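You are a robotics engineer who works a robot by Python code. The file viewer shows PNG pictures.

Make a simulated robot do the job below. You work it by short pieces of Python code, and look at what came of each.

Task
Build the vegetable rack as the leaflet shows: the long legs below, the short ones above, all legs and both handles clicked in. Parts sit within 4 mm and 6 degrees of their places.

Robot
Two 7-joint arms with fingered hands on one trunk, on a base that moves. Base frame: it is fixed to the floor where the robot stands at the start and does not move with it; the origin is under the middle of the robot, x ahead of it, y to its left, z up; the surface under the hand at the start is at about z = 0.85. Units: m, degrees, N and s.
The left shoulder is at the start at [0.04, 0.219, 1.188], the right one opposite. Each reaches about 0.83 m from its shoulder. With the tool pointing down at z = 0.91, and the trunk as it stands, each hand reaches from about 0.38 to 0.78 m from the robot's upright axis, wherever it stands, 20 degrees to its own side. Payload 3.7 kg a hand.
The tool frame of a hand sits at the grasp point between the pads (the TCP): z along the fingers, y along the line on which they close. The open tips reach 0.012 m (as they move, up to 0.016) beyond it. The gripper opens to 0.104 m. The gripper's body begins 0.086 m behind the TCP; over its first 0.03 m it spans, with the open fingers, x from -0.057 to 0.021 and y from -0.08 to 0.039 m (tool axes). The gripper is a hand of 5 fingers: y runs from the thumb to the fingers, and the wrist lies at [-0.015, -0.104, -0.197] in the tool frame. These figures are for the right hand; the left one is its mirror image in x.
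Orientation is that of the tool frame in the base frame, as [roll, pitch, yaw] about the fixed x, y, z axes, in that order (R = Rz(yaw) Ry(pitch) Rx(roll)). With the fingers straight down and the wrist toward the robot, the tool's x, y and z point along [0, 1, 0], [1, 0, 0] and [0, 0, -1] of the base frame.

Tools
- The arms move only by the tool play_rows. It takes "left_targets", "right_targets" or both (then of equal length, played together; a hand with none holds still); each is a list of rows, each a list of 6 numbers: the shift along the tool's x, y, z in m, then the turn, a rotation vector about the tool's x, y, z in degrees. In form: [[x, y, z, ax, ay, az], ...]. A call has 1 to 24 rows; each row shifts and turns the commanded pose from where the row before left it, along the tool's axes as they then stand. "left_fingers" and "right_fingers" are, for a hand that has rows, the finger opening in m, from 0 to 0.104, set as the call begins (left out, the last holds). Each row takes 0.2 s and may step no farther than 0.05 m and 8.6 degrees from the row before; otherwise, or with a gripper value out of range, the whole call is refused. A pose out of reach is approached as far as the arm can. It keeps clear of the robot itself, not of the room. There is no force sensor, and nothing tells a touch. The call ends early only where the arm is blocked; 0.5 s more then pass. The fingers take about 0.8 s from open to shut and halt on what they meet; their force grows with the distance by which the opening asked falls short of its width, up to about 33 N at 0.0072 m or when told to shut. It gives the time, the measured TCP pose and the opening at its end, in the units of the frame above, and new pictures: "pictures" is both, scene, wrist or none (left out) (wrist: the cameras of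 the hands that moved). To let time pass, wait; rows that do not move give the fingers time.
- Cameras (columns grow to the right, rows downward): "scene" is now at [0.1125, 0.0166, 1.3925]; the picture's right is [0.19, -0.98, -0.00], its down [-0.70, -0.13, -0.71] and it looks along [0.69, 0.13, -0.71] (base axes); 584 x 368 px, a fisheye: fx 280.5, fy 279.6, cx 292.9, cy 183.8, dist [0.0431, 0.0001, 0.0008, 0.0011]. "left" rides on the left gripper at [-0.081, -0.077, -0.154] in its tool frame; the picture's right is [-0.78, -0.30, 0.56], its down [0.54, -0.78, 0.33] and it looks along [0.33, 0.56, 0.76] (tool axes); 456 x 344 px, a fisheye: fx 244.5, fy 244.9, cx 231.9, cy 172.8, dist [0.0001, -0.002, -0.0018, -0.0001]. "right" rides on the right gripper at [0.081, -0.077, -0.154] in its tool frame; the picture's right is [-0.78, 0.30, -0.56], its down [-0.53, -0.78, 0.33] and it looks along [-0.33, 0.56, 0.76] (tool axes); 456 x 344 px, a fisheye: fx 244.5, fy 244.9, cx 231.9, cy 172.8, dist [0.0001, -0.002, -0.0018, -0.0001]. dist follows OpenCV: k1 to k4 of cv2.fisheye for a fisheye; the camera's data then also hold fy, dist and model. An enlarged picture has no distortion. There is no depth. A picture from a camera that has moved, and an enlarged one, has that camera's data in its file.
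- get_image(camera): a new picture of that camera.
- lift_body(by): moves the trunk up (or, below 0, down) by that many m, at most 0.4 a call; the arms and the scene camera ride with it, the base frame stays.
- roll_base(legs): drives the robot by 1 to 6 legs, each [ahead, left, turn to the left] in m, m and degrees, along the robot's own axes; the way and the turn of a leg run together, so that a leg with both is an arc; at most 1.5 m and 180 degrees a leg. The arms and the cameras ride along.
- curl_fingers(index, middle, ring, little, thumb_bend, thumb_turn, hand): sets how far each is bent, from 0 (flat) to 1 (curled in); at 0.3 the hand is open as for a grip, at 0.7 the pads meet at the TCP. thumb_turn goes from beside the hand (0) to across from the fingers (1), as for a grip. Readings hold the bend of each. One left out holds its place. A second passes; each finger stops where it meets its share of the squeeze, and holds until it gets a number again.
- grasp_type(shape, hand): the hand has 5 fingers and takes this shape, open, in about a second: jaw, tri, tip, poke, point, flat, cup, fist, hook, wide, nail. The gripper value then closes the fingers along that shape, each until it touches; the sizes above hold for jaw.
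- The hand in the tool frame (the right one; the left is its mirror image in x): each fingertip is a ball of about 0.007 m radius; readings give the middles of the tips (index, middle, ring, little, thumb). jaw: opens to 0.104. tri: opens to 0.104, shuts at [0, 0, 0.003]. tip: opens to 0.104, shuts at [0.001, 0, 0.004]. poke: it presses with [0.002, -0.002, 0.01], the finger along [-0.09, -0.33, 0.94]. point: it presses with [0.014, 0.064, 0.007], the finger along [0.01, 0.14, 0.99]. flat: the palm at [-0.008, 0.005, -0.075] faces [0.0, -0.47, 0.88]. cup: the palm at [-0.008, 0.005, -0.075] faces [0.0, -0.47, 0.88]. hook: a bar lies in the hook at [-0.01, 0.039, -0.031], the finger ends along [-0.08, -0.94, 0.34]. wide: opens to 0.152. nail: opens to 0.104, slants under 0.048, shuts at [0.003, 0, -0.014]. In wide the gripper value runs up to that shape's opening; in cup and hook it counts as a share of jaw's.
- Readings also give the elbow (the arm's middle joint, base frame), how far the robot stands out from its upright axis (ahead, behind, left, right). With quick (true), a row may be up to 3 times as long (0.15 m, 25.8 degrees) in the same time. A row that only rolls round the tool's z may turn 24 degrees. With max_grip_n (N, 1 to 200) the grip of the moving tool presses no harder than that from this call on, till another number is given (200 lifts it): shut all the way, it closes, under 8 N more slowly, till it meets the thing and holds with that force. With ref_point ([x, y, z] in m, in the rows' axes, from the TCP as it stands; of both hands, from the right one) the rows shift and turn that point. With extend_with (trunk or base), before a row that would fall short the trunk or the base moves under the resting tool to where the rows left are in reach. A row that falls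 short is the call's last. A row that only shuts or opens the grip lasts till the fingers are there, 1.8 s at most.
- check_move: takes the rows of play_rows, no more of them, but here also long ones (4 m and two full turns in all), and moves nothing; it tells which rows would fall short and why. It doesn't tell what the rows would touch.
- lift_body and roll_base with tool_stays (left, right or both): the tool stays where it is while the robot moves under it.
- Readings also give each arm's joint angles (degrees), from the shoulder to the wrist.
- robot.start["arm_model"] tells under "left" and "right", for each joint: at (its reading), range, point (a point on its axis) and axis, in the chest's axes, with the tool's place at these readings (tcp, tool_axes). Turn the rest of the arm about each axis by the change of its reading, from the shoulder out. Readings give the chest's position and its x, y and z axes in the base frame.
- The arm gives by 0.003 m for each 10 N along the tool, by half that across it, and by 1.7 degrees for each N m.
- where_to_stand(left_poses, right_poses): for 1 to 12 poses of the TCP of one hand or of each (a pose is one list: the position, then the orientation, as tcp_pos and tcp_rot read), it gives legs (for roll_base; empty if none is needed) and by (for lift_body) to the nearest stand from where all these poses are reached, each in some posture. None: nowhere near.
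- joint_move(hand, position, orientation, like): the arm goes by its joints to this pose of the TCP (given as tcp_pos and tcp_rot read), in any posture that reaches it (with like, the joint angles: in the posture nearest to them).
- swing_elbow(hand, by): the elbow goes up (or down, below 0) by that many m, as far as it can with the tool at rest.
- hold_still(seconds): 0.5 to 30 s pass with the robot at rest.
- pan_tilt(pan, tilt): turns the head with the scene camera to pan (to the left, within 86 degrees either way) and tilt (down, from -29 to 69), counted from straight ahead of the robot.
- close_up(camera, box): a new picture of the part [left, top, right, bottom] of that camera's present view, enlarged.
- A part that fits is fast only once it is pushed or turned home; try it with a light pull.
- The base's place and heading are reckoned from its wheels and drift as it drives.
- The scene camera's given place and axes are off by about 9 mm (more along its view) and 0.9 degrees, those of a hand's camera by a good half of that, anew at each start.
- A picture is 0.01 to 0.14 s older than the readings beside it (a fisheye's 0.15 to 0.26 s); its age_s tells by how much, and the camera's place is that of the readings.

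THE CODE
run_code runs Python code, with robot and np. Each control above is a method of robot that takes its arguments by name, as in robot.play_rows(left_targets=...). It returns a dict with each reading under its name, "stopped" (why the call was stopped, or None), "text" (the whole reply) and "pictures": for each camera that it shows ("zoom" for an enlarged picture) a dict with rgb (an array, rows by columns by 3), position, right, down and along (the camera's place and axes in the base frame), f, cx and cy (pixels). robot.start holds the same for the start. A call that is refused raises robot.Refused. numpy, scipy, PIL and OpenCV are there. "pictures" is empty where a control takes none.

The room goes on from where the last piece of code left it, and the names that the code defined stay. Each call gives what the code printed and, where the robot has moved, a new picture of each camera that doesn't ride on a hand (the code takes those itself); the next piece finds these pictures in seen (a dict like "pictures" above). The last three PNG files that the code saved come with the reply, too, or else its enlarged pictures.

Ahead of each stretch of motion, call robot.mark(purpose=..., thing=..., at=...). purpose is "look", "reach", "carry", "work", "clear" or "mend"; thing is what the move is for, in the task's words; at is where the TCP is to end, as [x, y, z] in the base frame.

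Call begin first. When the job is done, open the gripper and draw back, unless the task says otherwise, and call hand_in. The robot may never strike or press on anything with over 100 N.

Request:
begin()

```text
The code runs in /workdir/runs/start0.
clock: 0.0
left_tcp_pos: [0.5448, 0.1781, 1.0545]
left_tcp_rot: [-179.9, 0.0, 89.9]
left_gripper_width: 0.1035
left_shape: jaw
left_bend: [0.3, 0.3, 0.3, 0.3, 0.3, 0.97]
left_fingertips: [[-0.0054, 0.0579, 0.0032], [0.0116, 0.0588, 0.0042], [0.0276, 0.06, -0.0001], [0.0432, 0.0565, -0.0196], [0.0001, -0.0588, 0.0013]]
left_joint angles: [78.2, 42.2, -61.7, 104.9, 55.0, -90.8, 53.5]
left_elbow: [0.2843, 0.4209, 1.1467]
right_tcp_pos: [0.5046, -0.2539, 1.1442]
right_tcp_rot: [-179.9, 0.0, 90.0]
right_gripper_width: 0.1034
right_shape: jaw
right_bend: [0.3, 0.3, 0.3, 0.3, 0.3, 0.97]
right_fingertips: [[0.0066, 0.0574, 0.0033], [-0.0113, 0.0595, 0.0046], [-0.0279, 0.0592, 0.0006], [-0.0425, 0.0575, -0.0189], [0.0007, -0.0582, 0.0018]]
right_joint angles: [81.0, 50.4, -46.5, 107.7, -115.2, 102.1, -136.3]
right_elbow: [0.2526, -0.4549, 1.1694]
trunk travel left (down, up): [-0.425, 0.046]
robot x, y, heading: [-0.0007, 0.0031, -0.2]
stands out: [0.621, 0.326, 0.494, 0.533]
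chest position: [0.0037, 0.0002, 1.1879]
chest axes: [[1.0, 0.0, -0.0026], [0.0, 1.0, 0.0003], [0.0026, -0.0003, 1.0]]
head pan, tilt: [10.8, 44.9]
at 0 s; pictures: scene
```

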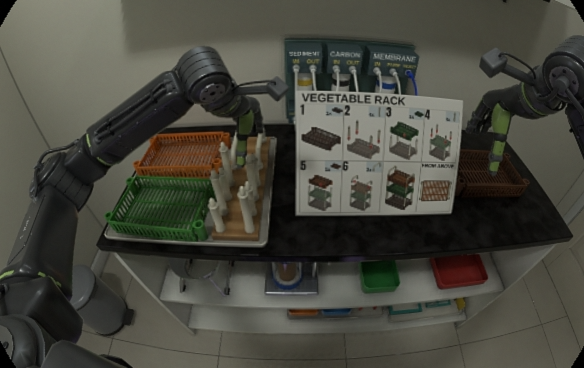

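```python
import numpy as np, cv2
from PIL import Image
def save(p,name,scale=1):
    im=Image.fromarray(np.asarray(p['rgb']).astype(np.uint8))
    if scale!=1: im=im.resize((int(im.width*scale),int(im.height*scale)),Image.LANCZOS)
    im.save(name)
print(robot.start.keys())
print(robot.start['arm_model'])
r=robot.close_up(camera='scene',box=[285,85,475,220]); z1=r['pictures']['zoom']; save(z1,'z1.png')
print({k:v for k,v in z1.items() if k!='rgb'}, z1['rgb'].shape)
r=robot.close_up(camera='scene',box=[95,115,285,255]); z2=r['pictures']['zoom']; save(z2,'z2.png')
r=robot.close_up(camera='scene',box=[430,120,550,220]); z3=r['pictures']['zoom']; save(z3,'z3.png')
print(r['text'])
```

```text
dict_keys(['stopped', 'text', 'clock', 'left_tcp_pos', 'left_tcp_rot', 'left_gripper_width', 'left_shape', 'left_bend', 'left_fingertips', 'left_joint angles', 'left_elbow', 'right_tcp_pos', 'right_tcp_rot', 'right_gripper_width', 'right_shape', 'right_bend', 'right_fingertips', 'right_joint angles', 'right_elbow', 'trunk travel left (down, up)', 'robot x, y, heading', 'stands out', 'chest position', 'chest axes', 'head pan, tilt', 'pictures', 'arm_model'])
{'left': {'at': [78.2, 42.15, -61.7, 104.92, 54.97, -90.83, 53.47], 'range': [[-66.0, 170.0], [-23.0, 147.0], [-147.0, 147.0], [2.0, 144.0], [-164.0, 164.0], [-115.0, 115.0], [-172.0, 172.0]], 'point': [[0.0369, 0.151, 0.0006], [0.0369, 0.2195, 0.0006], [0.106, 0.2833, -0.0136], [0.2807, 0.4193, -0.04], [0.3418, 0.3536, -0.0063], [0.4343, 0.1937, 0.0678], [0.4676, 0.1936, 0.024]], 'axis': [[0.0, -1.0, 0.0003], [0.202, 0.0003, 0.9794], [-0.7261, -0.671, 0.15], [0.1337, -0.3518, -0.9265], [-0.4648, 0.8034, -0.3721], [-0.6399, -0.5953, -0.4859], [-0.6051, 0.0006, 0.7961]], 'slides': [False, False, False, False, False, False, False], 'tcp':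 [0.5396, 0.1785, -0.129], 'tool_axes': [[0.0003, 1.0, -0.0005], [1.0, -0.0003, 0.0041], [0.0041, -0.0005, -1.0]]}, 'right': {'at': [80.96, 50.36, -46.52, 107.69, -115.17, 102.14, -136.34], 'range': [[-66.0, 170.0], [-23.0, 147.0], [-147.0, 147.0], [2.0, 144.0], [-164.0, 164.0], [-115.0, 115.0], [-172.0, 172.0]], 'point': [[0.0369, -0.1503, 0.0007], [0.0369, -0.2188, 0.0008], [0.0969, -0.2921, -0.0086], [0.25, -0.4538, -0.0186], [0.3068, -0.4024, 0.0389], [0.3936, -0.268, 0.1574], [0.4269, -0.268, 0.1137]], 'axis': [[0.0, -1.0, 0.0003], [-0.1545, -0.0003, -0.988], [0.6302, -0.7701, -0.0983], [-0.4115, -0.4387, 0.7989], [0.4358, 0.6751, 0.5952], [-0.5495, 0.7233, -0.4181], [0.6052, -0.0004, -0.7961]], 'slides': [False, False, False, False, False, False, False], 'tcp': [0.4989, -0.2531, -0.0394], 'tool_axes': [[0.0, 1.0, -0.0004], [1.0, 0.0, 0.0042], [0.0042, -0.0005, -1.0]]}}
{'position': array([0.1125, 0.0166, 1.3925]), 'right': array([ 1.881e-01, -9.821e-01, -8.000e-04]), 'down': array([-0.6955, -0.1327, -0.7062]), 'along': array([ 0.6935,  0.1334, -0.708 ]), 'f': 727.0, 'cx': 20.9, 'cy': 391.0, 'age_s': 0.221} (584, 584, 3)
2.87 times; it has an f, cx and cy of its own
at 0 s; pictures: z1.png, z2.png, z3.png
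```

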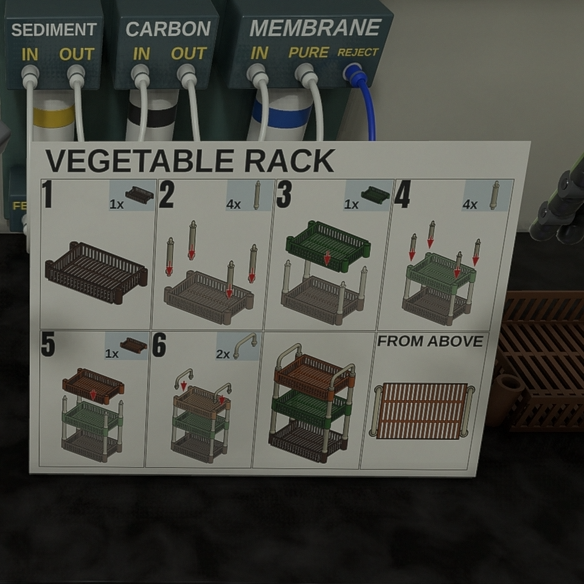

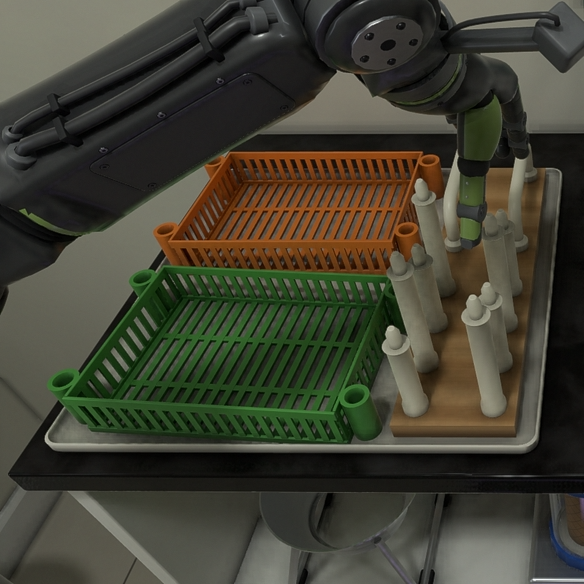

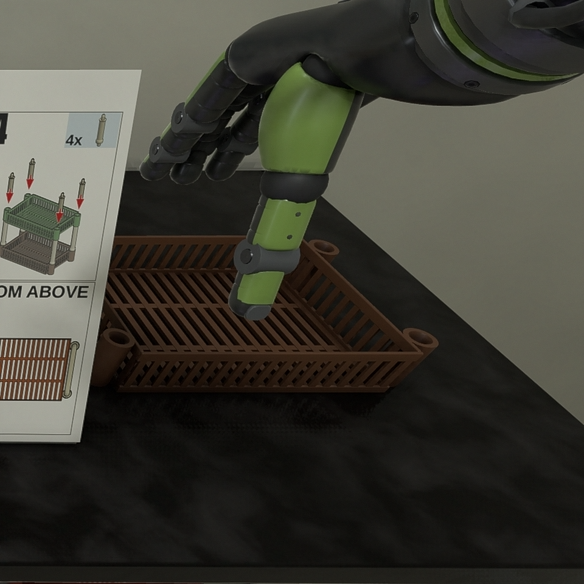

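```python
r=robot.close_up(camera='scene',box=[295,100,385,165]); save(r['pictures']['zoom'],'z1.png',1.5)
r=robot.close_up(camera='scene',box=[375,100,465,165]); save(r['pictures']['zoom'],'z2.png',1.5)
r=robot.close_up(camera='scene',box=[370,155,465,220]); save(r['pictures']['zoom'],'z3.png',1.5)
```

```text
at 0 s; pictures: z1.png, z2.png, z3.png
```

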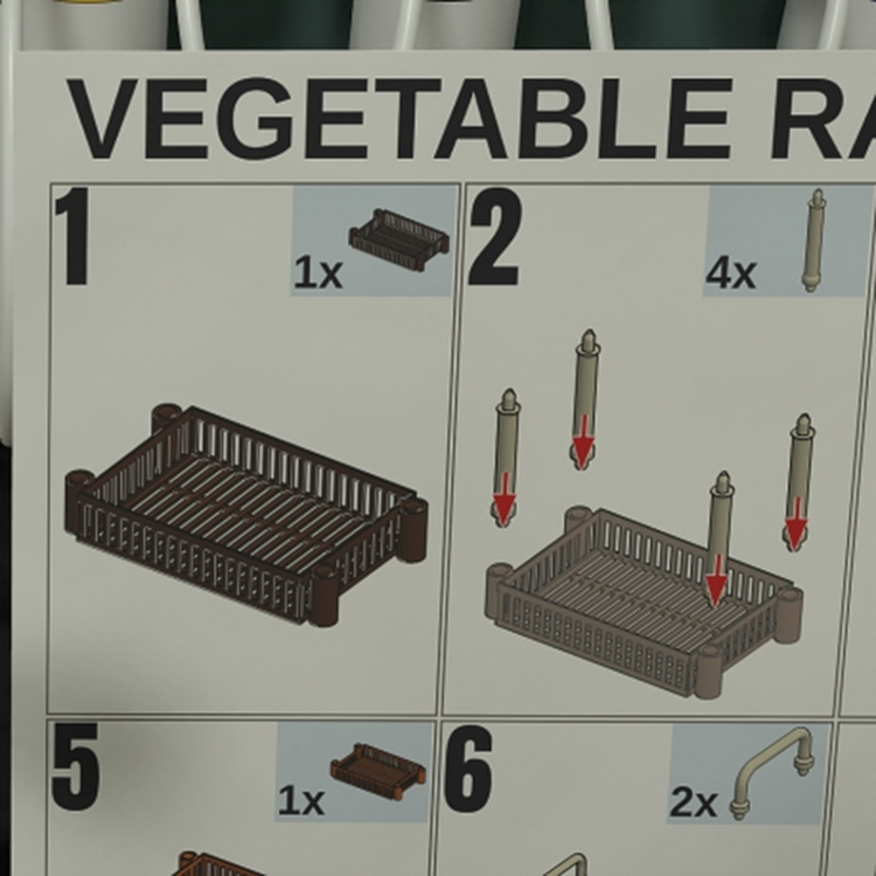

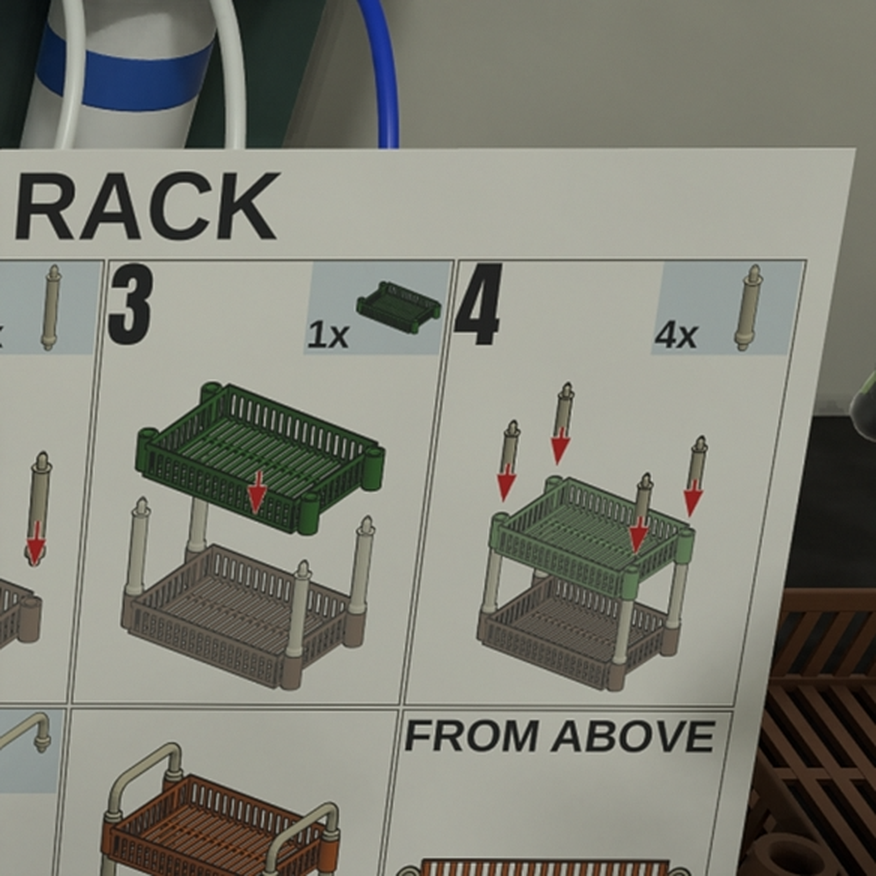

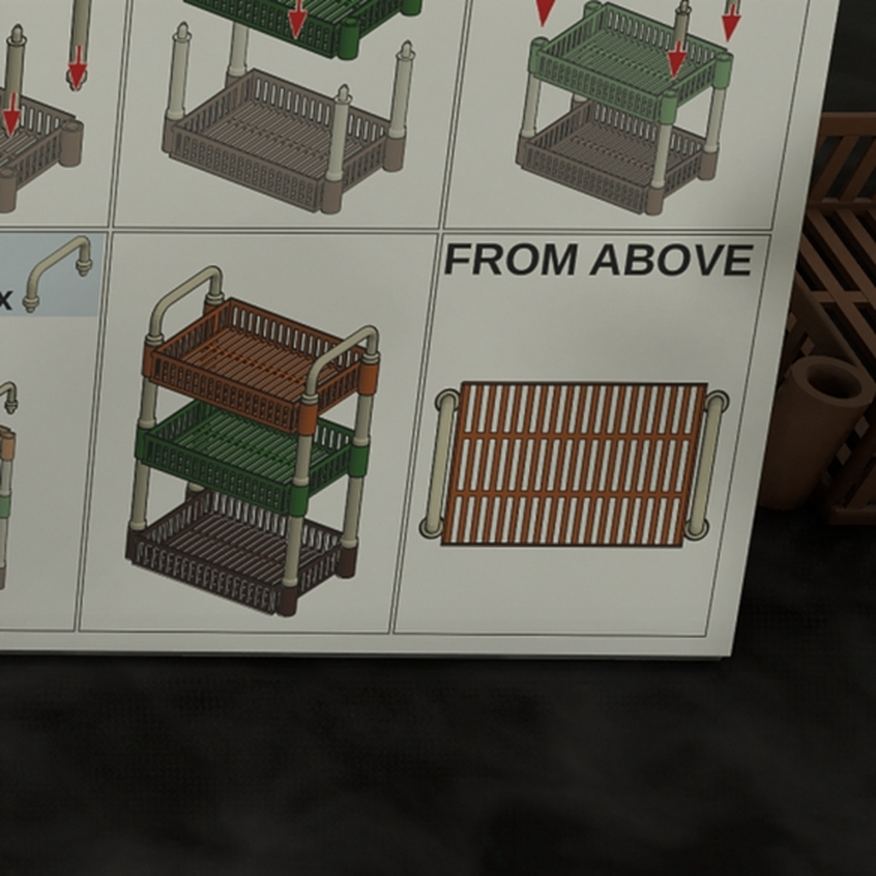

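```python
r=robot.close_up(camera='scene',box=[290,155,385,220]); save(r['pictures']['zoom'],'z3.png',1.5)
r=robot.get_image(camera='left'); L0=r['pictures']['left']; save(L0,'l.png',2)
print({k:v for k,v in L0.items() if k!='rgb'})
r=robot.get_image(camera='right'); R0=r['pictures']['right']; save(R0,'r.png',2)
print({k:v for k,v in R0.items() if k!='rgb'})
S0=robot.start['pictures']['scene'];print({k:v for k,v in S0.items() if k!='rgb'})
```

```text
{'position': array([0.4692, 0.0962, 1.2102]), 'right': array([-0.2981, -0.7751, -0.5571]), 'down': array([-0.7769,  0.536 , -0.3302]), 'along': array([ 0.5546,  0.3343, -0.7619]), 'f': 244.5, 'cx': 231.9, 'cy': 172.8, 'fy': 244.9, 'dist': array([ 0.0001, -0.002 , -0.0018, -0.0001]), 'model': 'fisheye', 'age_s': 0.191}
{'position': array([ 0.4291, -0.1729,  1.2986]), 'right': array([ 0.2966, -0.7753,  0.5576]), 'down': array([-0.777 , -0.5353, -0.3311]), 'along': array([ 0.5553, -0.335 , -0.7612]), 'f': 244.5, 'cx': 231.9, 'cy': 172.8, 'fy': 244.9, 'dist': array([ 0.0001, -0.002 , -0.0018, -0.0001]), 'model': 'fisheye', 'age_s': 0.214}
{'position': array([0.1125, 0.0166, 1.3925]), 'right': array([ 1.881e-01, -9.821e-01, -8.000e-04]), 'down': array([-0.6955, -0.1327, -0.7062]), 'along': array([ 0.6935,  0.1334, -0.708 ]), 'f': 280.5, 'cx': 292.9, 'cy': 183.8, 'fy': 279.6, 'dist': array([0.0431, 0.0001, 0.0008, 0.0011]), 'model': 'fisheye', 'age_s': 0.221}
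at 0 s; pictures: z3.png, l.png, r.png
```

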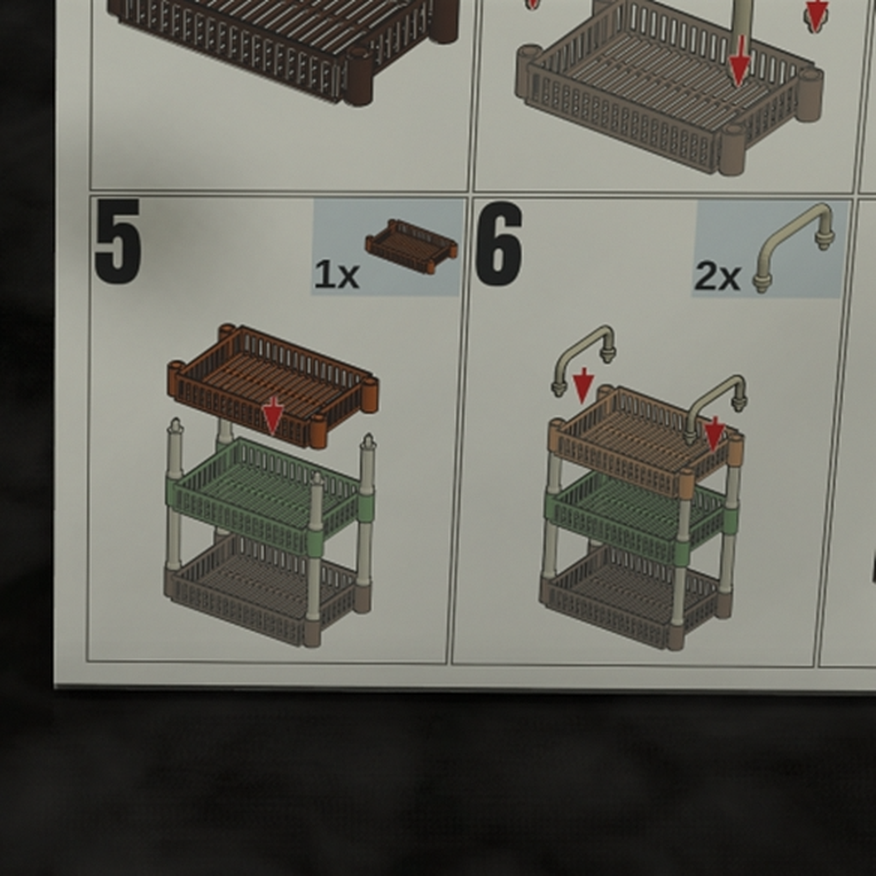

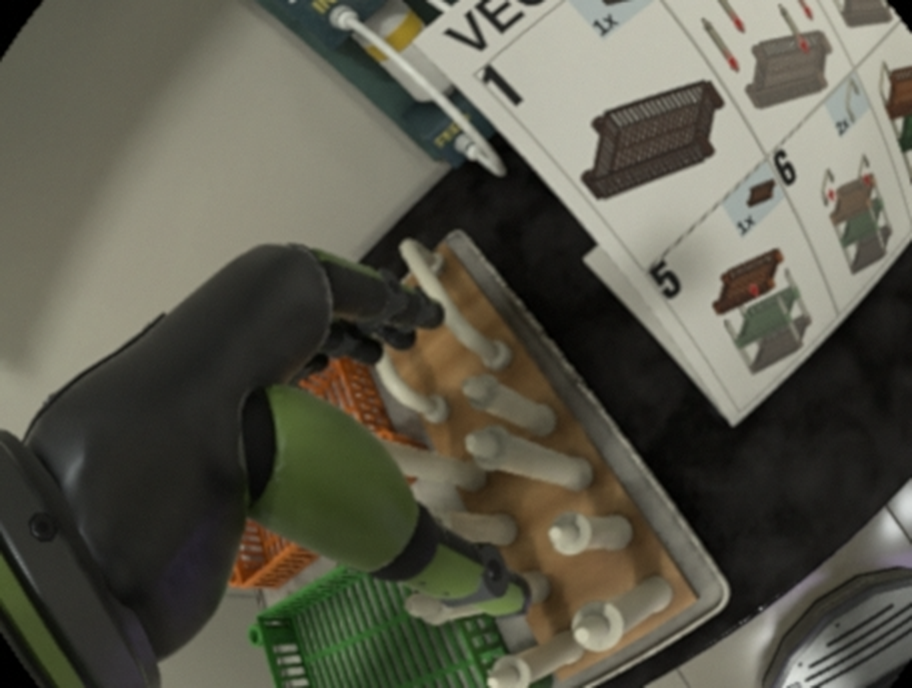

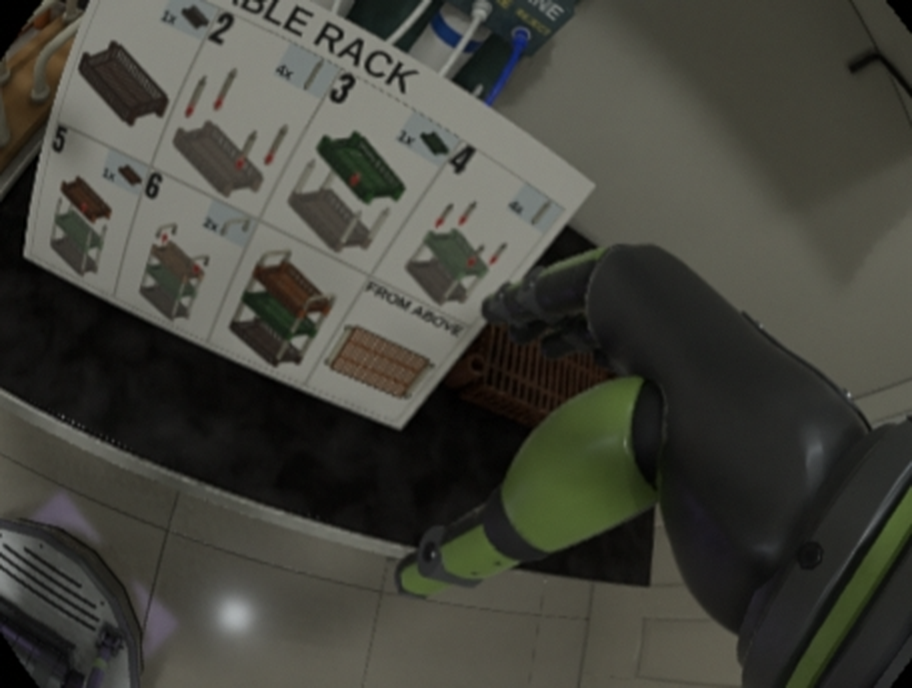

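```python
from scipy.spatial.transform import Rotation as Rot
from scipy.optimize import least_squares
np.set_printoptions(precision=4,suppress=True,linewidth=160)
def camR(p):
    M=np.array([p['right'],p['down'],p['along']],float).T
    U,_,Vt=np.linalg.svd(M); return U@Vt
def ray_c(p,u,v):
    fx=p['f']; fy=p.get('fy',fx)
    x=(u-p['cx'])/fx; y=(v-p['cy'])/fy
    if p.get('model')=='fisheye':
        k=p['dist']; td=np.hypot(x,y); t=td
        for _ in range(20):
            t=td/(1+k[0]*t**2+k[1]*t**4+k[2]*t**6+k[3]*t**8)
        s=np.sin(t)/max(td,1e-9); d=np.array([x*s,y*s,np.cos(t)])
    else:
        d=np.array([x,y,1.]); d/=np.linalg.norm(d)
    return d
def ray(p,u,v): return np.array(p['position'],float), camR(p)@ray_c(p,u,v)
def proj(p,X):
    X=np.atleast_2d(np.array(X,float)); c=(X-p['position'])@camR(p)
    fx=p['f']; fy=p.get('fy',fx)
    if p.get('model')=='fisheye':
        k=p['dist']; r=np.hypot(c[:,0],c[:,1]); t=np.arctan2(r,c[:,2]); td=t*(1+k[0]*t**2+k[1]*t**4+k[2]*t**6+k[3]*t**8)
        s=td/np.maximum(r,1e-12); uv=np.c_[c[:,0]*s*fx+p['cx'],c[:,1]*s*fy+p['cy']]
    else: uv=np.c_[c[:,0]/c[:,2]*fx+p['cx'],c[:,1]/c[:,2]*fy+p['cy']]
    return uv
def onz(p,u,v,z):
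    o,d=ray(p,u,v); return o+d*(z-o[2])/d[2]
def tri(*obs):
    A=np.zeros((3,3)); b=np.zeros(3); rs=[]
    for p,u,v in obs:
        o,d=ray(p,u,v); M=np.eye(3)-np.outer(d,d); A+=M; b+=M@o; rs.append((o,M))
    X=np.linalg.solve(A,b); return X,[round(float(np.linalg.norm(M@(X-o))),4) for o,M in rs]
print('table front',onz(S0,97,243,.85),onz(S0,290,257,.85),onz(S0,571,238,.85))
print('table back',onz(S0,160,127,.85),onz(S0,490,133,.85))
print('leaflet bottom',onz(S0,296,215,.85),onz(S0,452,213,.85))
print('leaflet BL',tri((S0,296,215),(L0,733/2,425/2),(R0,25/2,256/2)))
print('leaflet BR',tri((S0,452,213),(R0,402/2,429/2)))
print('leaflet TR',tri((S0,463,99),(R0,595/2,185/2)))
print('leaflet TL',tri((S0,296,91),(L0,414/2,37/2)))
for n,(u,v) in dict(a=(115,338),b=(418,337),c=(323,247)).items(): print('brown',n,onz(z3,u,v,.90))
for n,(u,v) in dict(a=(63,381),b=(354,396),c=(143,277)).items(): print('green',n,onz(z2,u,v,.91))
for n,(u,v) in dict(a=(165,229),b=(406,229),c=(429,159),d=(216,159)).items(): print('orange',n,onz(z2,u,v,.91))
r=robot.close_up(camera='scene',box=[195,125,275,245]); zl=r['pictures']['zoom']; save(zl,'z1.png',2)
r=robot.close_up(camera='left',box=[180,100,370,344]); zl2=r['pictures']['zoom']; save(zl2,'z2.png',2)
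```

```text
table front [0.3348 0.5772 0.85  ] [0.4185 0.0821 0.85  ] [ 0.5721 -0.7663  0.85  ]
table back [0.8496 0.6724 0.85  ] [ 1.0869 -0.6224  0.85  ]
leaflet bottom [0.5382 0.0908 0.85  ] [ 0.6145 -0.3262  0.85  ]
leaflet BL (array([0.5449, 0.0863, 0.8459]), [0.0059, 0.0069, 0.0072])
leaflet BR (array([ 0.6325, -0.3427,  0.8293]), [0.0035, 0.0035])
leaflet TR (array([ 0.8897, -0.3567,  1.0553]), [0.0034, 0.0034])
leaflet TL (array([0.5545, 0.0972, 1.1745]), [0.0026, 0.0026])
brown a [ 0.694  -0.3504  0.9   ]
brown b [ 0.7449 -0.6104  0.9   ]
brown c [ 0.8693 -0.5865  0.9   ]
green a [0.3902 0.536  0.91  ]
green b [0.4219 0.2875 0.91  ]
green c [0.5161 0.5498 0.91  ]
orange a [0.5847 0.573  0.91  ]
orange b [0.6317 0.3263 0.91  ]
orange c [0.7555 0.3477 0.91  ]
orange d [0.709  0.5918 0.91  ]
at 0 s; pictures: z1.png, z2.png
```

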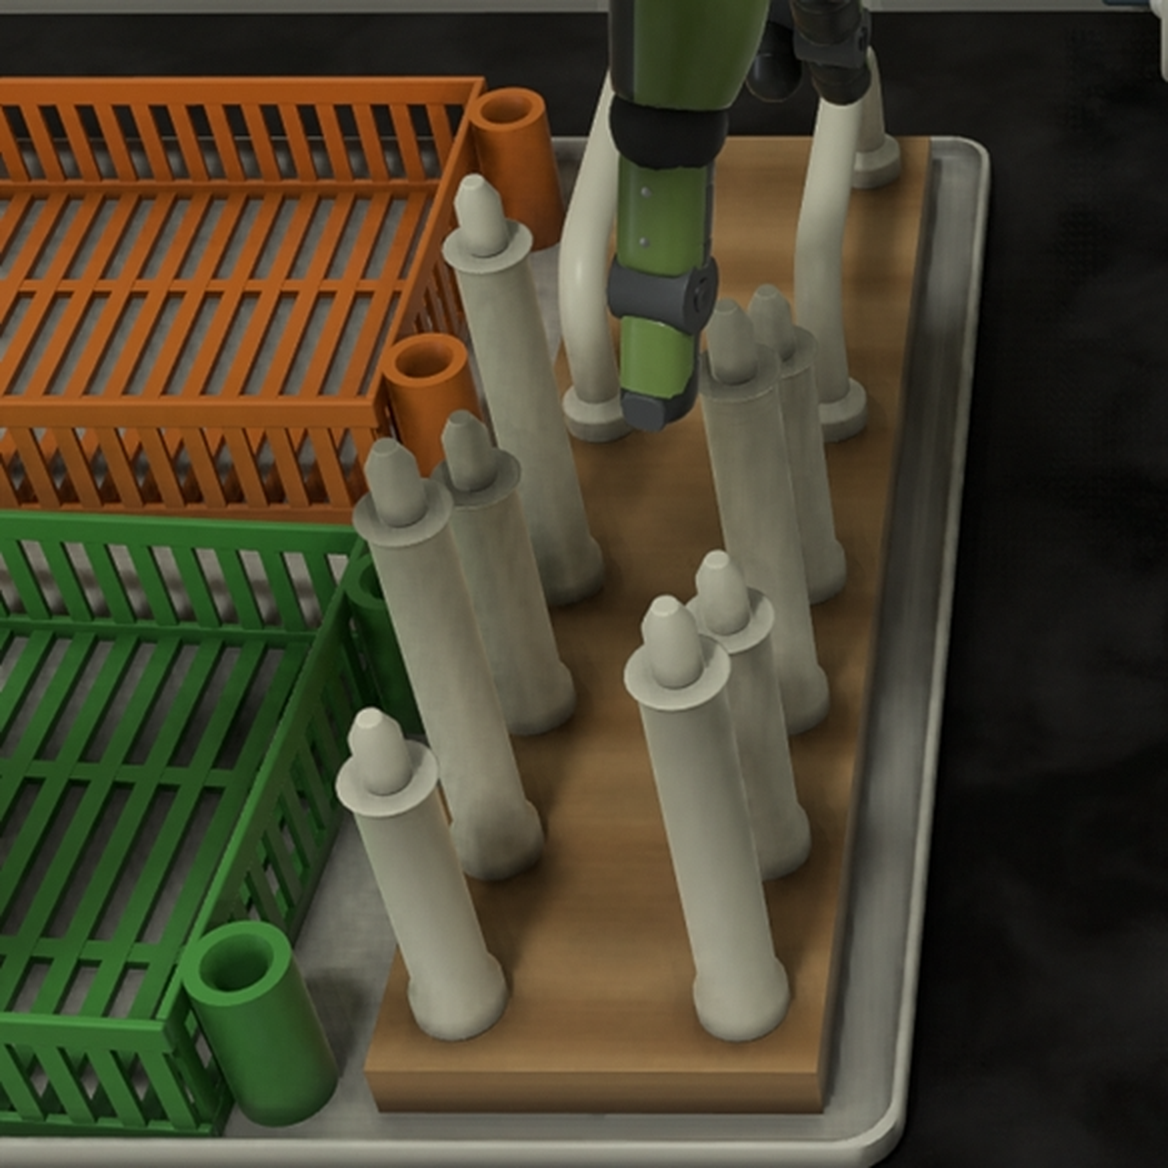

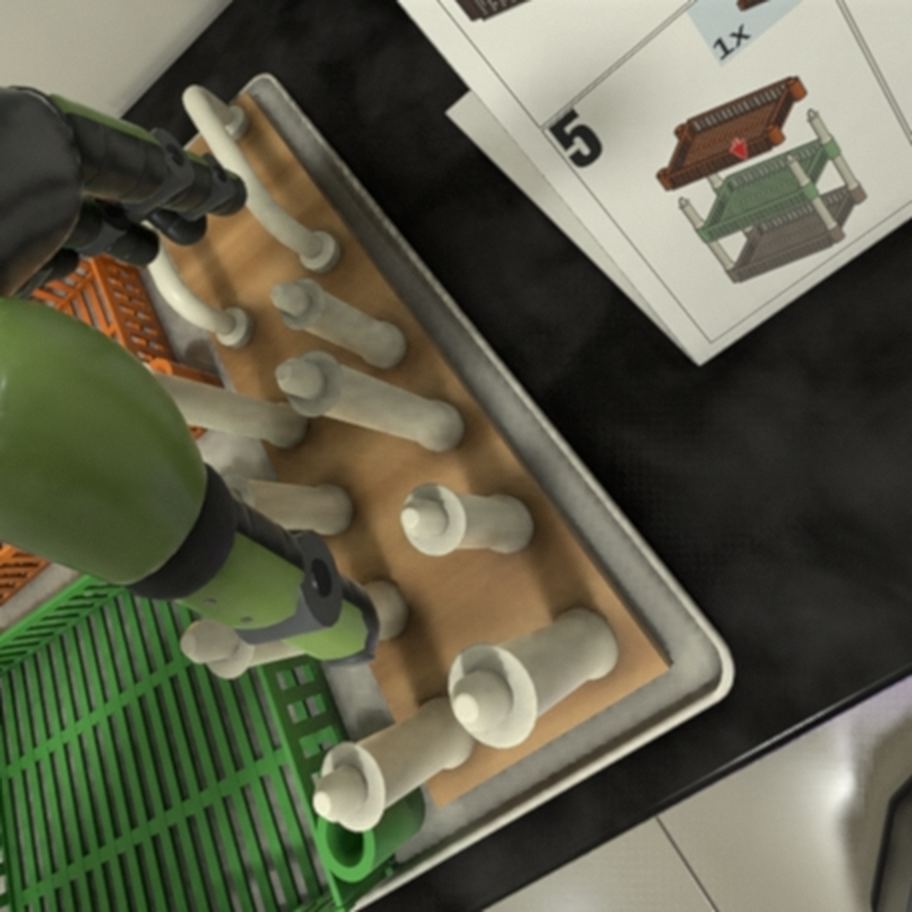

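```python
import time, os
print(os.cpu_count())
t=time.time()
r=robot.close_up(camera='scene',box=[200,180,260,240]); za=r['pictures']['zoom']; save(za,'z1.png',2); print(r['text'],za['f'],time.time()-t)
r=robot.close_up(camera='scene',box=[210,130,270,190]); zb=r['pictures']['zoom']; save(zb,'z2.png',2)
r=robot.close_up(camera='left',box=[235,255,345,344]); zc=r['pictures']['zoom']; save(zc,'z3.png',2);print(r['text'],zc['f'])
print([m for m in dir(robot) if not m.startswith('_')])
print({k:v for k,v in r.items() if k not in('pictures',)})
# leg tips
tips_s=dict(R1=(666,603),R2=(716,557),R3=(729,305),R4=(766,290),L1=(370,715),L2=(388,444),L3=(461,416),L4=(474,180))
tips_l=dict(R1=(466,706),R2=(410,516),R3=(285,374),R4=(279,296),L1=(324,801),L2=(189,640))
for k in tips_l:
    print(k,tri((zl,(tips_s[k][0]-.5)/2,(tips_s[k][1]-.5)/2),(zl2,(tips_l[k][0]-.5)/2,(tips_l[k][1]-.5)/2)))
```

```text
2
7.77 times; it has an f, cx and cy of its own 2178.6 1.8248295783996582
3.10 times; it has an f, cx and cy of its own 757.5
['Refused', 'start']
{'stopped': None, 'text': '3.10 times; it has an f, cx and cy of its own', '3.10 times; it has an f, cx and cy of its own': ''}
R1 (array([0.4589, 0.1818, 1.0107]), [0.0013, 0.0013])
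R2 (array([0.5123, 0.1926, 0.9701]), [0.0015, 0.0015])
R3 (array([0.5697, 0.2052, 0.9976]), [0.0003, 0.0003])
R4 (array([0.6243, 0.2162, 0.9571]), [0.0009, 0.0009])
L1 (array([0.4464, 0.2509, 0.9769]), [0.0009, 0.0009])
L2 (array([0.4996, 0.2631, 1.0076]), [0.0023, 0.0023])
at 0 s; pictures: z1.png, z2.png, z3.png
```

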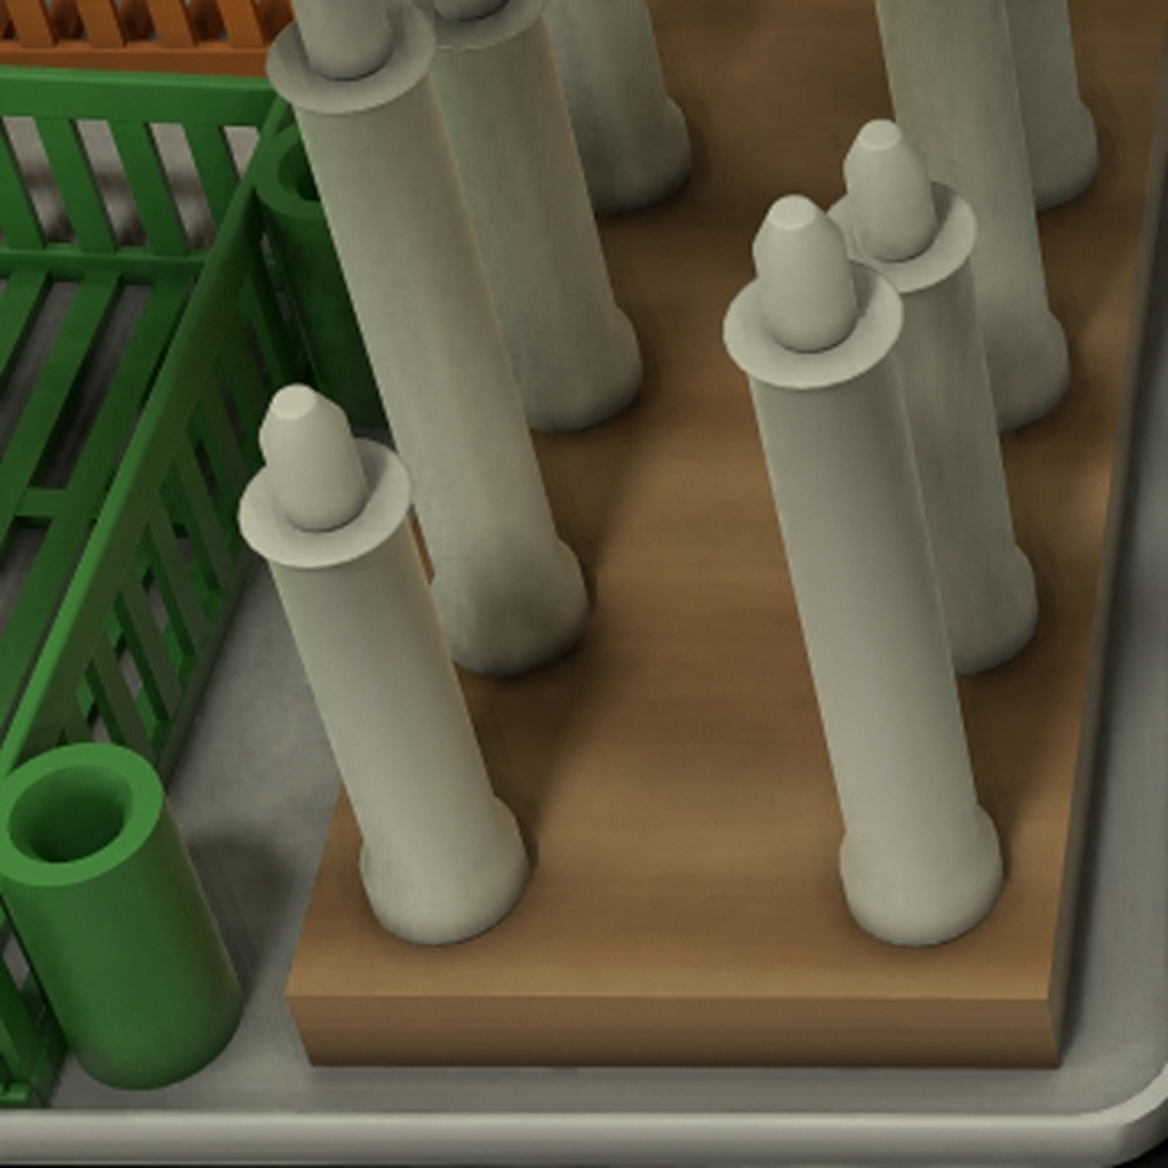

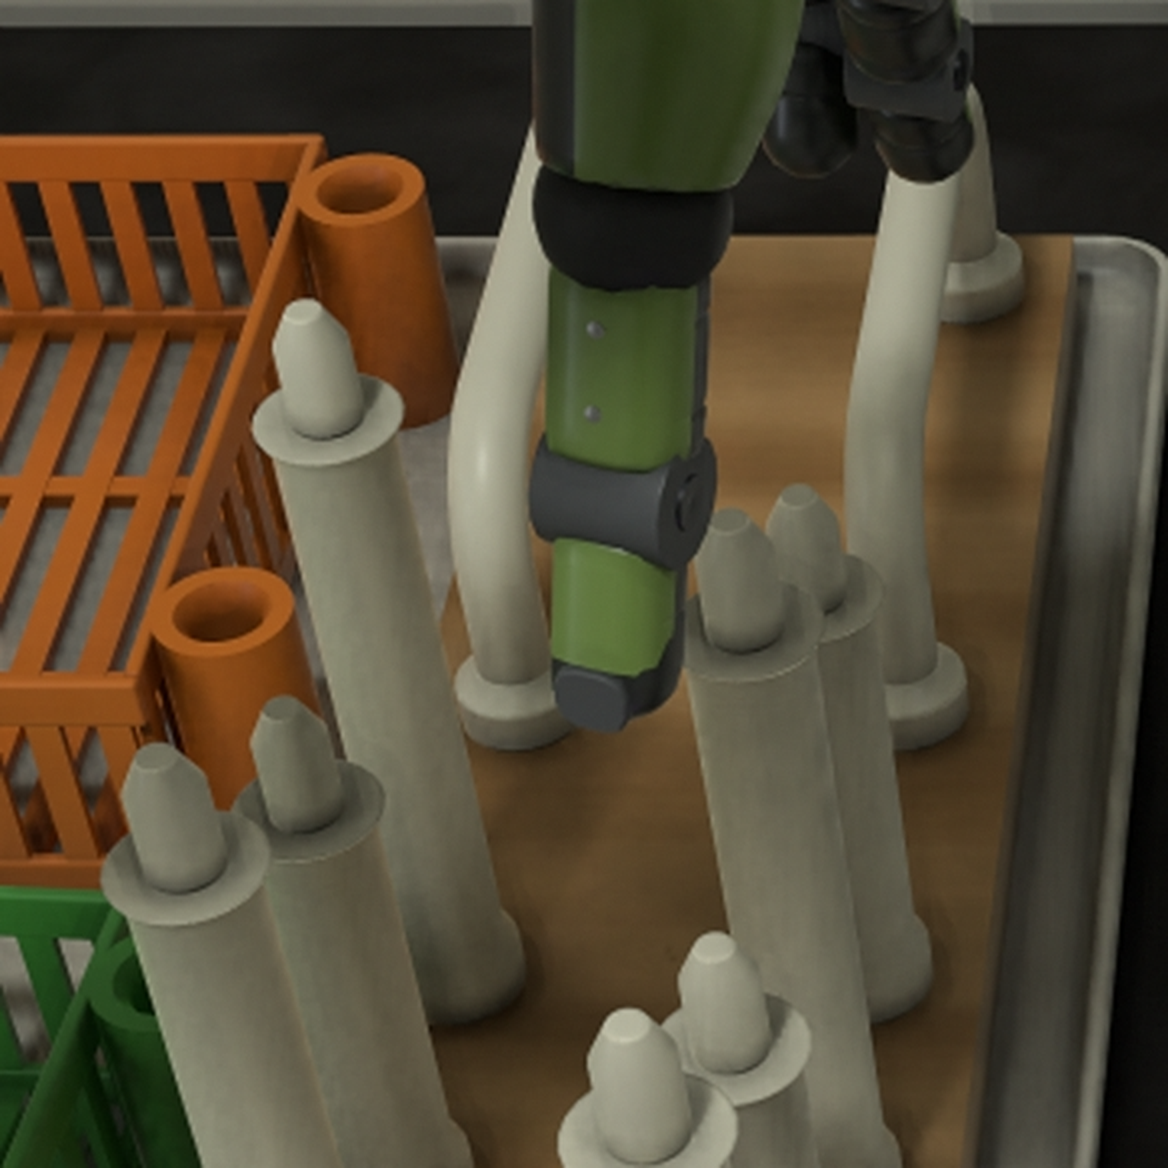

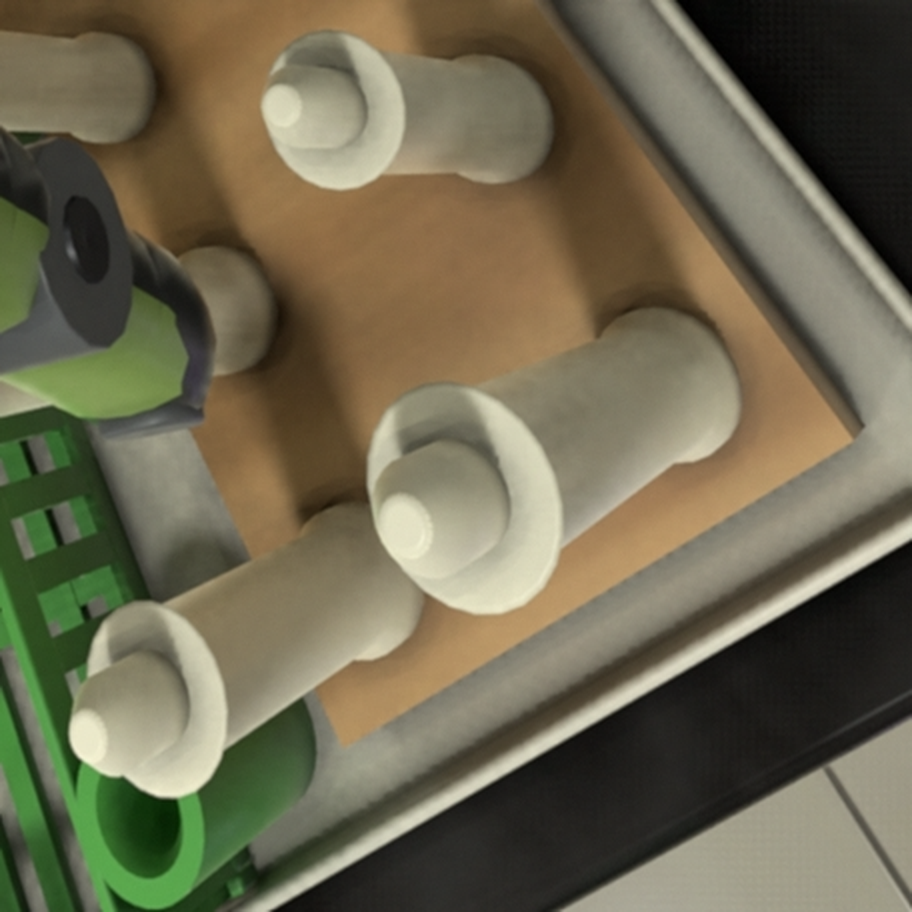

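```python
AM=robot.start['arm_model']
def _rod(a,t):
    K=np.array([[0,-a[2],a[1]],[a[2],0,-a[0]],[-a[1],a[0],0]]); return np.eye(3)+np.sin(t)*K+(1-np.cos(t))*K@K
ARM={}
for h in AM:
    m=AM[h]; ax=np.array(m['axis']); ax/=np.linalg.norm(ax,axis=1)[:,None]
    ARM[h]=dict(at=np.array(m['at']),ax=ax,pt=np.array(m['point']),rng=np.array(m['range']),tcp=np.array(m['tcp']),R=camR(dict(right=m['tool_axes'][0],down=m['tool_axes'][1],along=m['tool_axes'][2])))
def fk(h,q,full=False):
    m=ARM[h]; R=np.eye(3); t=np.zeros(3); P=[];A=[]
    for i in range(7):
        P.append(R@m['pt'][i]+t); A.append(R@m['ax'][i])
        Ri=_rod(m['ax'][i],np.radians(q[i]-m['at'][i])); ti=m['pt'][i]-Ri@m['pt'][i]
        t=R@ti+t; R=R@Ri
    if full: return R@m['tcp']+t,R@m['R'],np.array(P),np.array(A)
    return R@m['tcp']+t,R@m['R']
def ik(h,p,R,q0=None,it=80,margin=3):
    m=ARM[h]; q=np.array(m['at'] if q0 is None else q0,float); lo=m['rng'][:,0]+margin; hi=m['rng'][:,1]-margin
    mid=(lo+hi)/2; half=(hi-lo)/2
    for k in range(it):
        pp,RR,P,A=fk(h,q,True)
        e=np.r_[p-pp,0.2*Rot.from_matrix(R@RR.T).as_rotvec()]
        J=np.vstack([np.cross(A,pp-P).T,0.2*A.T])
        s=(q-mid)/half
        w=1/(1+30*np.abs(s)**8)
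        JW=J*w; Ji=JW.T@np.linalg.inv(JW@J.T+1e-5*np.eye(6))
        dq=Ji@e
        if k<it-12: dq+=(np.eye(7)-Ji@J)@(-0.15*s**5)
        n=np.abs(dq).max(); 
        if n>0.3: dq*=0.3/n
        q=np.clip(q+np.degrees(dq),lo,hi)
    pp,RR=fk(h,q)
    return q,np.linalg.norm(p-pp),np.degrees(np.linalg.norm(Rot.from_matrix(R@RR.T).as_rotvec()))
def Rz(a): return Rot.from_euler('z',a,degrees=True).as_matrix()
def Ry(a): return Rot.from_euler('y',a,degrees=True).as_matrix()
def Rx(a): return Rot.from_euler('x',a,degrees=True).as_matrix()
RD=np.array([[0,1,0],[1,0,0],[0,0,-1.]]).T
def marg(h,q):
    m=ARM[h]; return min((q-m['rng'][:,0]).min(),(m['rng'][:,1]-q).min())
for z in [-0.2,-0.1,-0.05,0.0,0.05]:
    print('z rel chest',z)
    for yaw in [-30,0,30,60,90]:
        s=''
        for (x,y) in [(0.45,-0.1),(0.45,-0.35),(0.6,-0.1),(0.6,-0.35),(0.68,-0.2),(0.55,0.1)]:
            q,e,a=ik('right',np.array([x,y,z]),Rz(yaw)@RD)
            s+=' | %4.0fmm %3.0f m%3.0f'%(e*1000,a,marg('right',q))
        print('  yaw',yaw,s)
```

```text
z rel chest -0.2
  yaw -30  |    0mm   0 m 27 |    0mm   0 m 21 |    0mm   0 m 34 |    0mm   0 m 44 |    0mm   0 m 44 |    0mm   0 m 10
  yaw 0  |    0mm   0 m 21 |    0mm   0 m 24 |    0mm   0 m 46 |    0mm   0 m 26 |    0mm   0 m 34 |    0mm   0 m 21
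  yaw 30  |    0mm   0 m 23 |   10mm  14 m  3 |    0mm   0 m 19 |   20mm  29 m  3 |   13mm  19 m  3 |    0mm   0 m 29
  yaw 60  |    5mm   8 m  3 |   36mm  53 m  3 |   25mm  36 m  3 |   53mm  80 m  3 |   47mm  77 m  3 |    6mm   9 m  3
  yaw 90  |   33mm  48 m  3 |   56mm  83 m  3 |   58mm  90 m  3 |   72mm 113 m  3 |   96mm  96 m  3 |   41mm  61 m  3
z rel chest -0.1
  yaw -30  |    0mm   0 m 27 |    0mm   0 m 24 |    0mm   0 m 30 |    0mm   0 m 37 |    0mm   0 m 37 |    0mm   0 m  9
  yaw 0  |    0mm   0 m 24 |    0mm   0 m 27 |    0mm   0 m 43 |    0mm   0 m 20 |    0mm   0 m 28 |    0mm   0 m 21
  yaw 30  |    0mm   0 m 26 |    9mm  12 m  3 |    0mm   0 m 13 |   19mm  28 m  3 |   14mm  20 m  3 |    0mm   0 m 29
  yaw 60  |    5mm   7 m  3 |   31mm  45 m  3 |   23mm  34 m  3 |   50mm  77 m  3 |   44mm  74 m  3 |    7mm  10 m  3
  yaw 90  |   28mm  41 m  3 |   78mm  78 m  3 |   54mm  85 m  3 |   66mm 102 m  3 |   74mm  97 m  3 |   39mm  59 m  3
z rel chest -0.05
  yaw -30  |    0mm   0 m 26 |    0mm   0 m 23 |    0mm   0 m 29 |    0mm   0 m 34 |    0mm   0 m 35 |    0mm   0 m  8
  yaw 0  |    0mm   0 m 28 |    0mm   0 m 29 |    0mm   0 m 41 |    0mm   0 m 17 |    0mm   0 m 24 |    0mm   0 m 20
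  yaw 30  |    0mm   0 m 30 |    8mm  11 m  3 |    0mm   0 m 10 |   19mm  28 m  3 |   15mm  22 m  3 |    0mm   0 m 28
  yaw 60  |    5mm   7 m  3 |   29mm  42 m  3 |   23mm  34 m  3 |   50mm  78 m  3 |   39mm  67 m  3 |    8mm  12 m  3
  yaw 90  |   26mm  38 m  3 |   94mm  79 m  3 |   52mm  84 m  3 |   71mm 102 m  3 |   86mm  88 m  3 |   40mm  61 m  3
z rel chest 0.0
  yaw -30  |    0mm   0 m 24 |    0mm   0 m 20 |    0mm   0 m 27 |    0mm   0 m 31 |    0mm   0 m 32 |    0mm   0 m  5
  yaw 0  |    0mm   0 m 32 |    0mm   0 m 27 |    0mm   0 m 38 |    0mm   0 m 13 |    0mm   0 m 19 |    0mm   0 m 18
  yaw 30  |    0mm   0 m 32 |    7mm  11 m  3 |    0mm   0 m  7 |   20mm  30 m  3 |   18mm  27 m  3 |    0mm   0 m 26
  yaw 60  |    4mm   6 m  3 |   34mm  41 m  3 |   24mm  36 m  3 |   48mm  78 m  3 |   39mm  63 m  3 |   10mm  15 m  3
  yaw 90  |   29mm  36 m  3 |  109mm  84 m  3 |   48mm  81 m  3 |   75mm  95 m  3 |   81mm  86 m  3 |   41mm  65 m  3
z rel chest 0.05
  yaw -30  |    0mm   0 m 22 |    0mm   0 m 18 |    0mm   0 m 25 |    0mm   0 m 28 |    0mm   0 m 26 |   25mm   3 m  3
  yaw 0  |    0mm   0 m 30 |    0mm   0 m 24 |    0mm   0 m 35 |    0mm   0 m  9 |    0mm   0 m 12 |    0mm   0 m 15
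  yaw 30  |    0mm   0 m 28 |    7mm  11 m  3 |    0mm   0 m  4 |   22mm  33 m  3 |   22mm  35 m  3 |    0mm   0 m 22
  yaw 60  |    4mm   6 m  3 |   41mm  41 m  3 |   26mm  40 m  3 |   45mm  76 m  3 |   57mm  67 m  3 |   13mm  19 m  3
  yaw 90  |   35mm  36 m  3 |  117mm  94 m  3 |   46mm  79 m  3 |   84mm  91 m  3 |   88mm  84 m  3 |   37mm  63 m  3
at 0 s; pictures: none, as the robot has not moved
```

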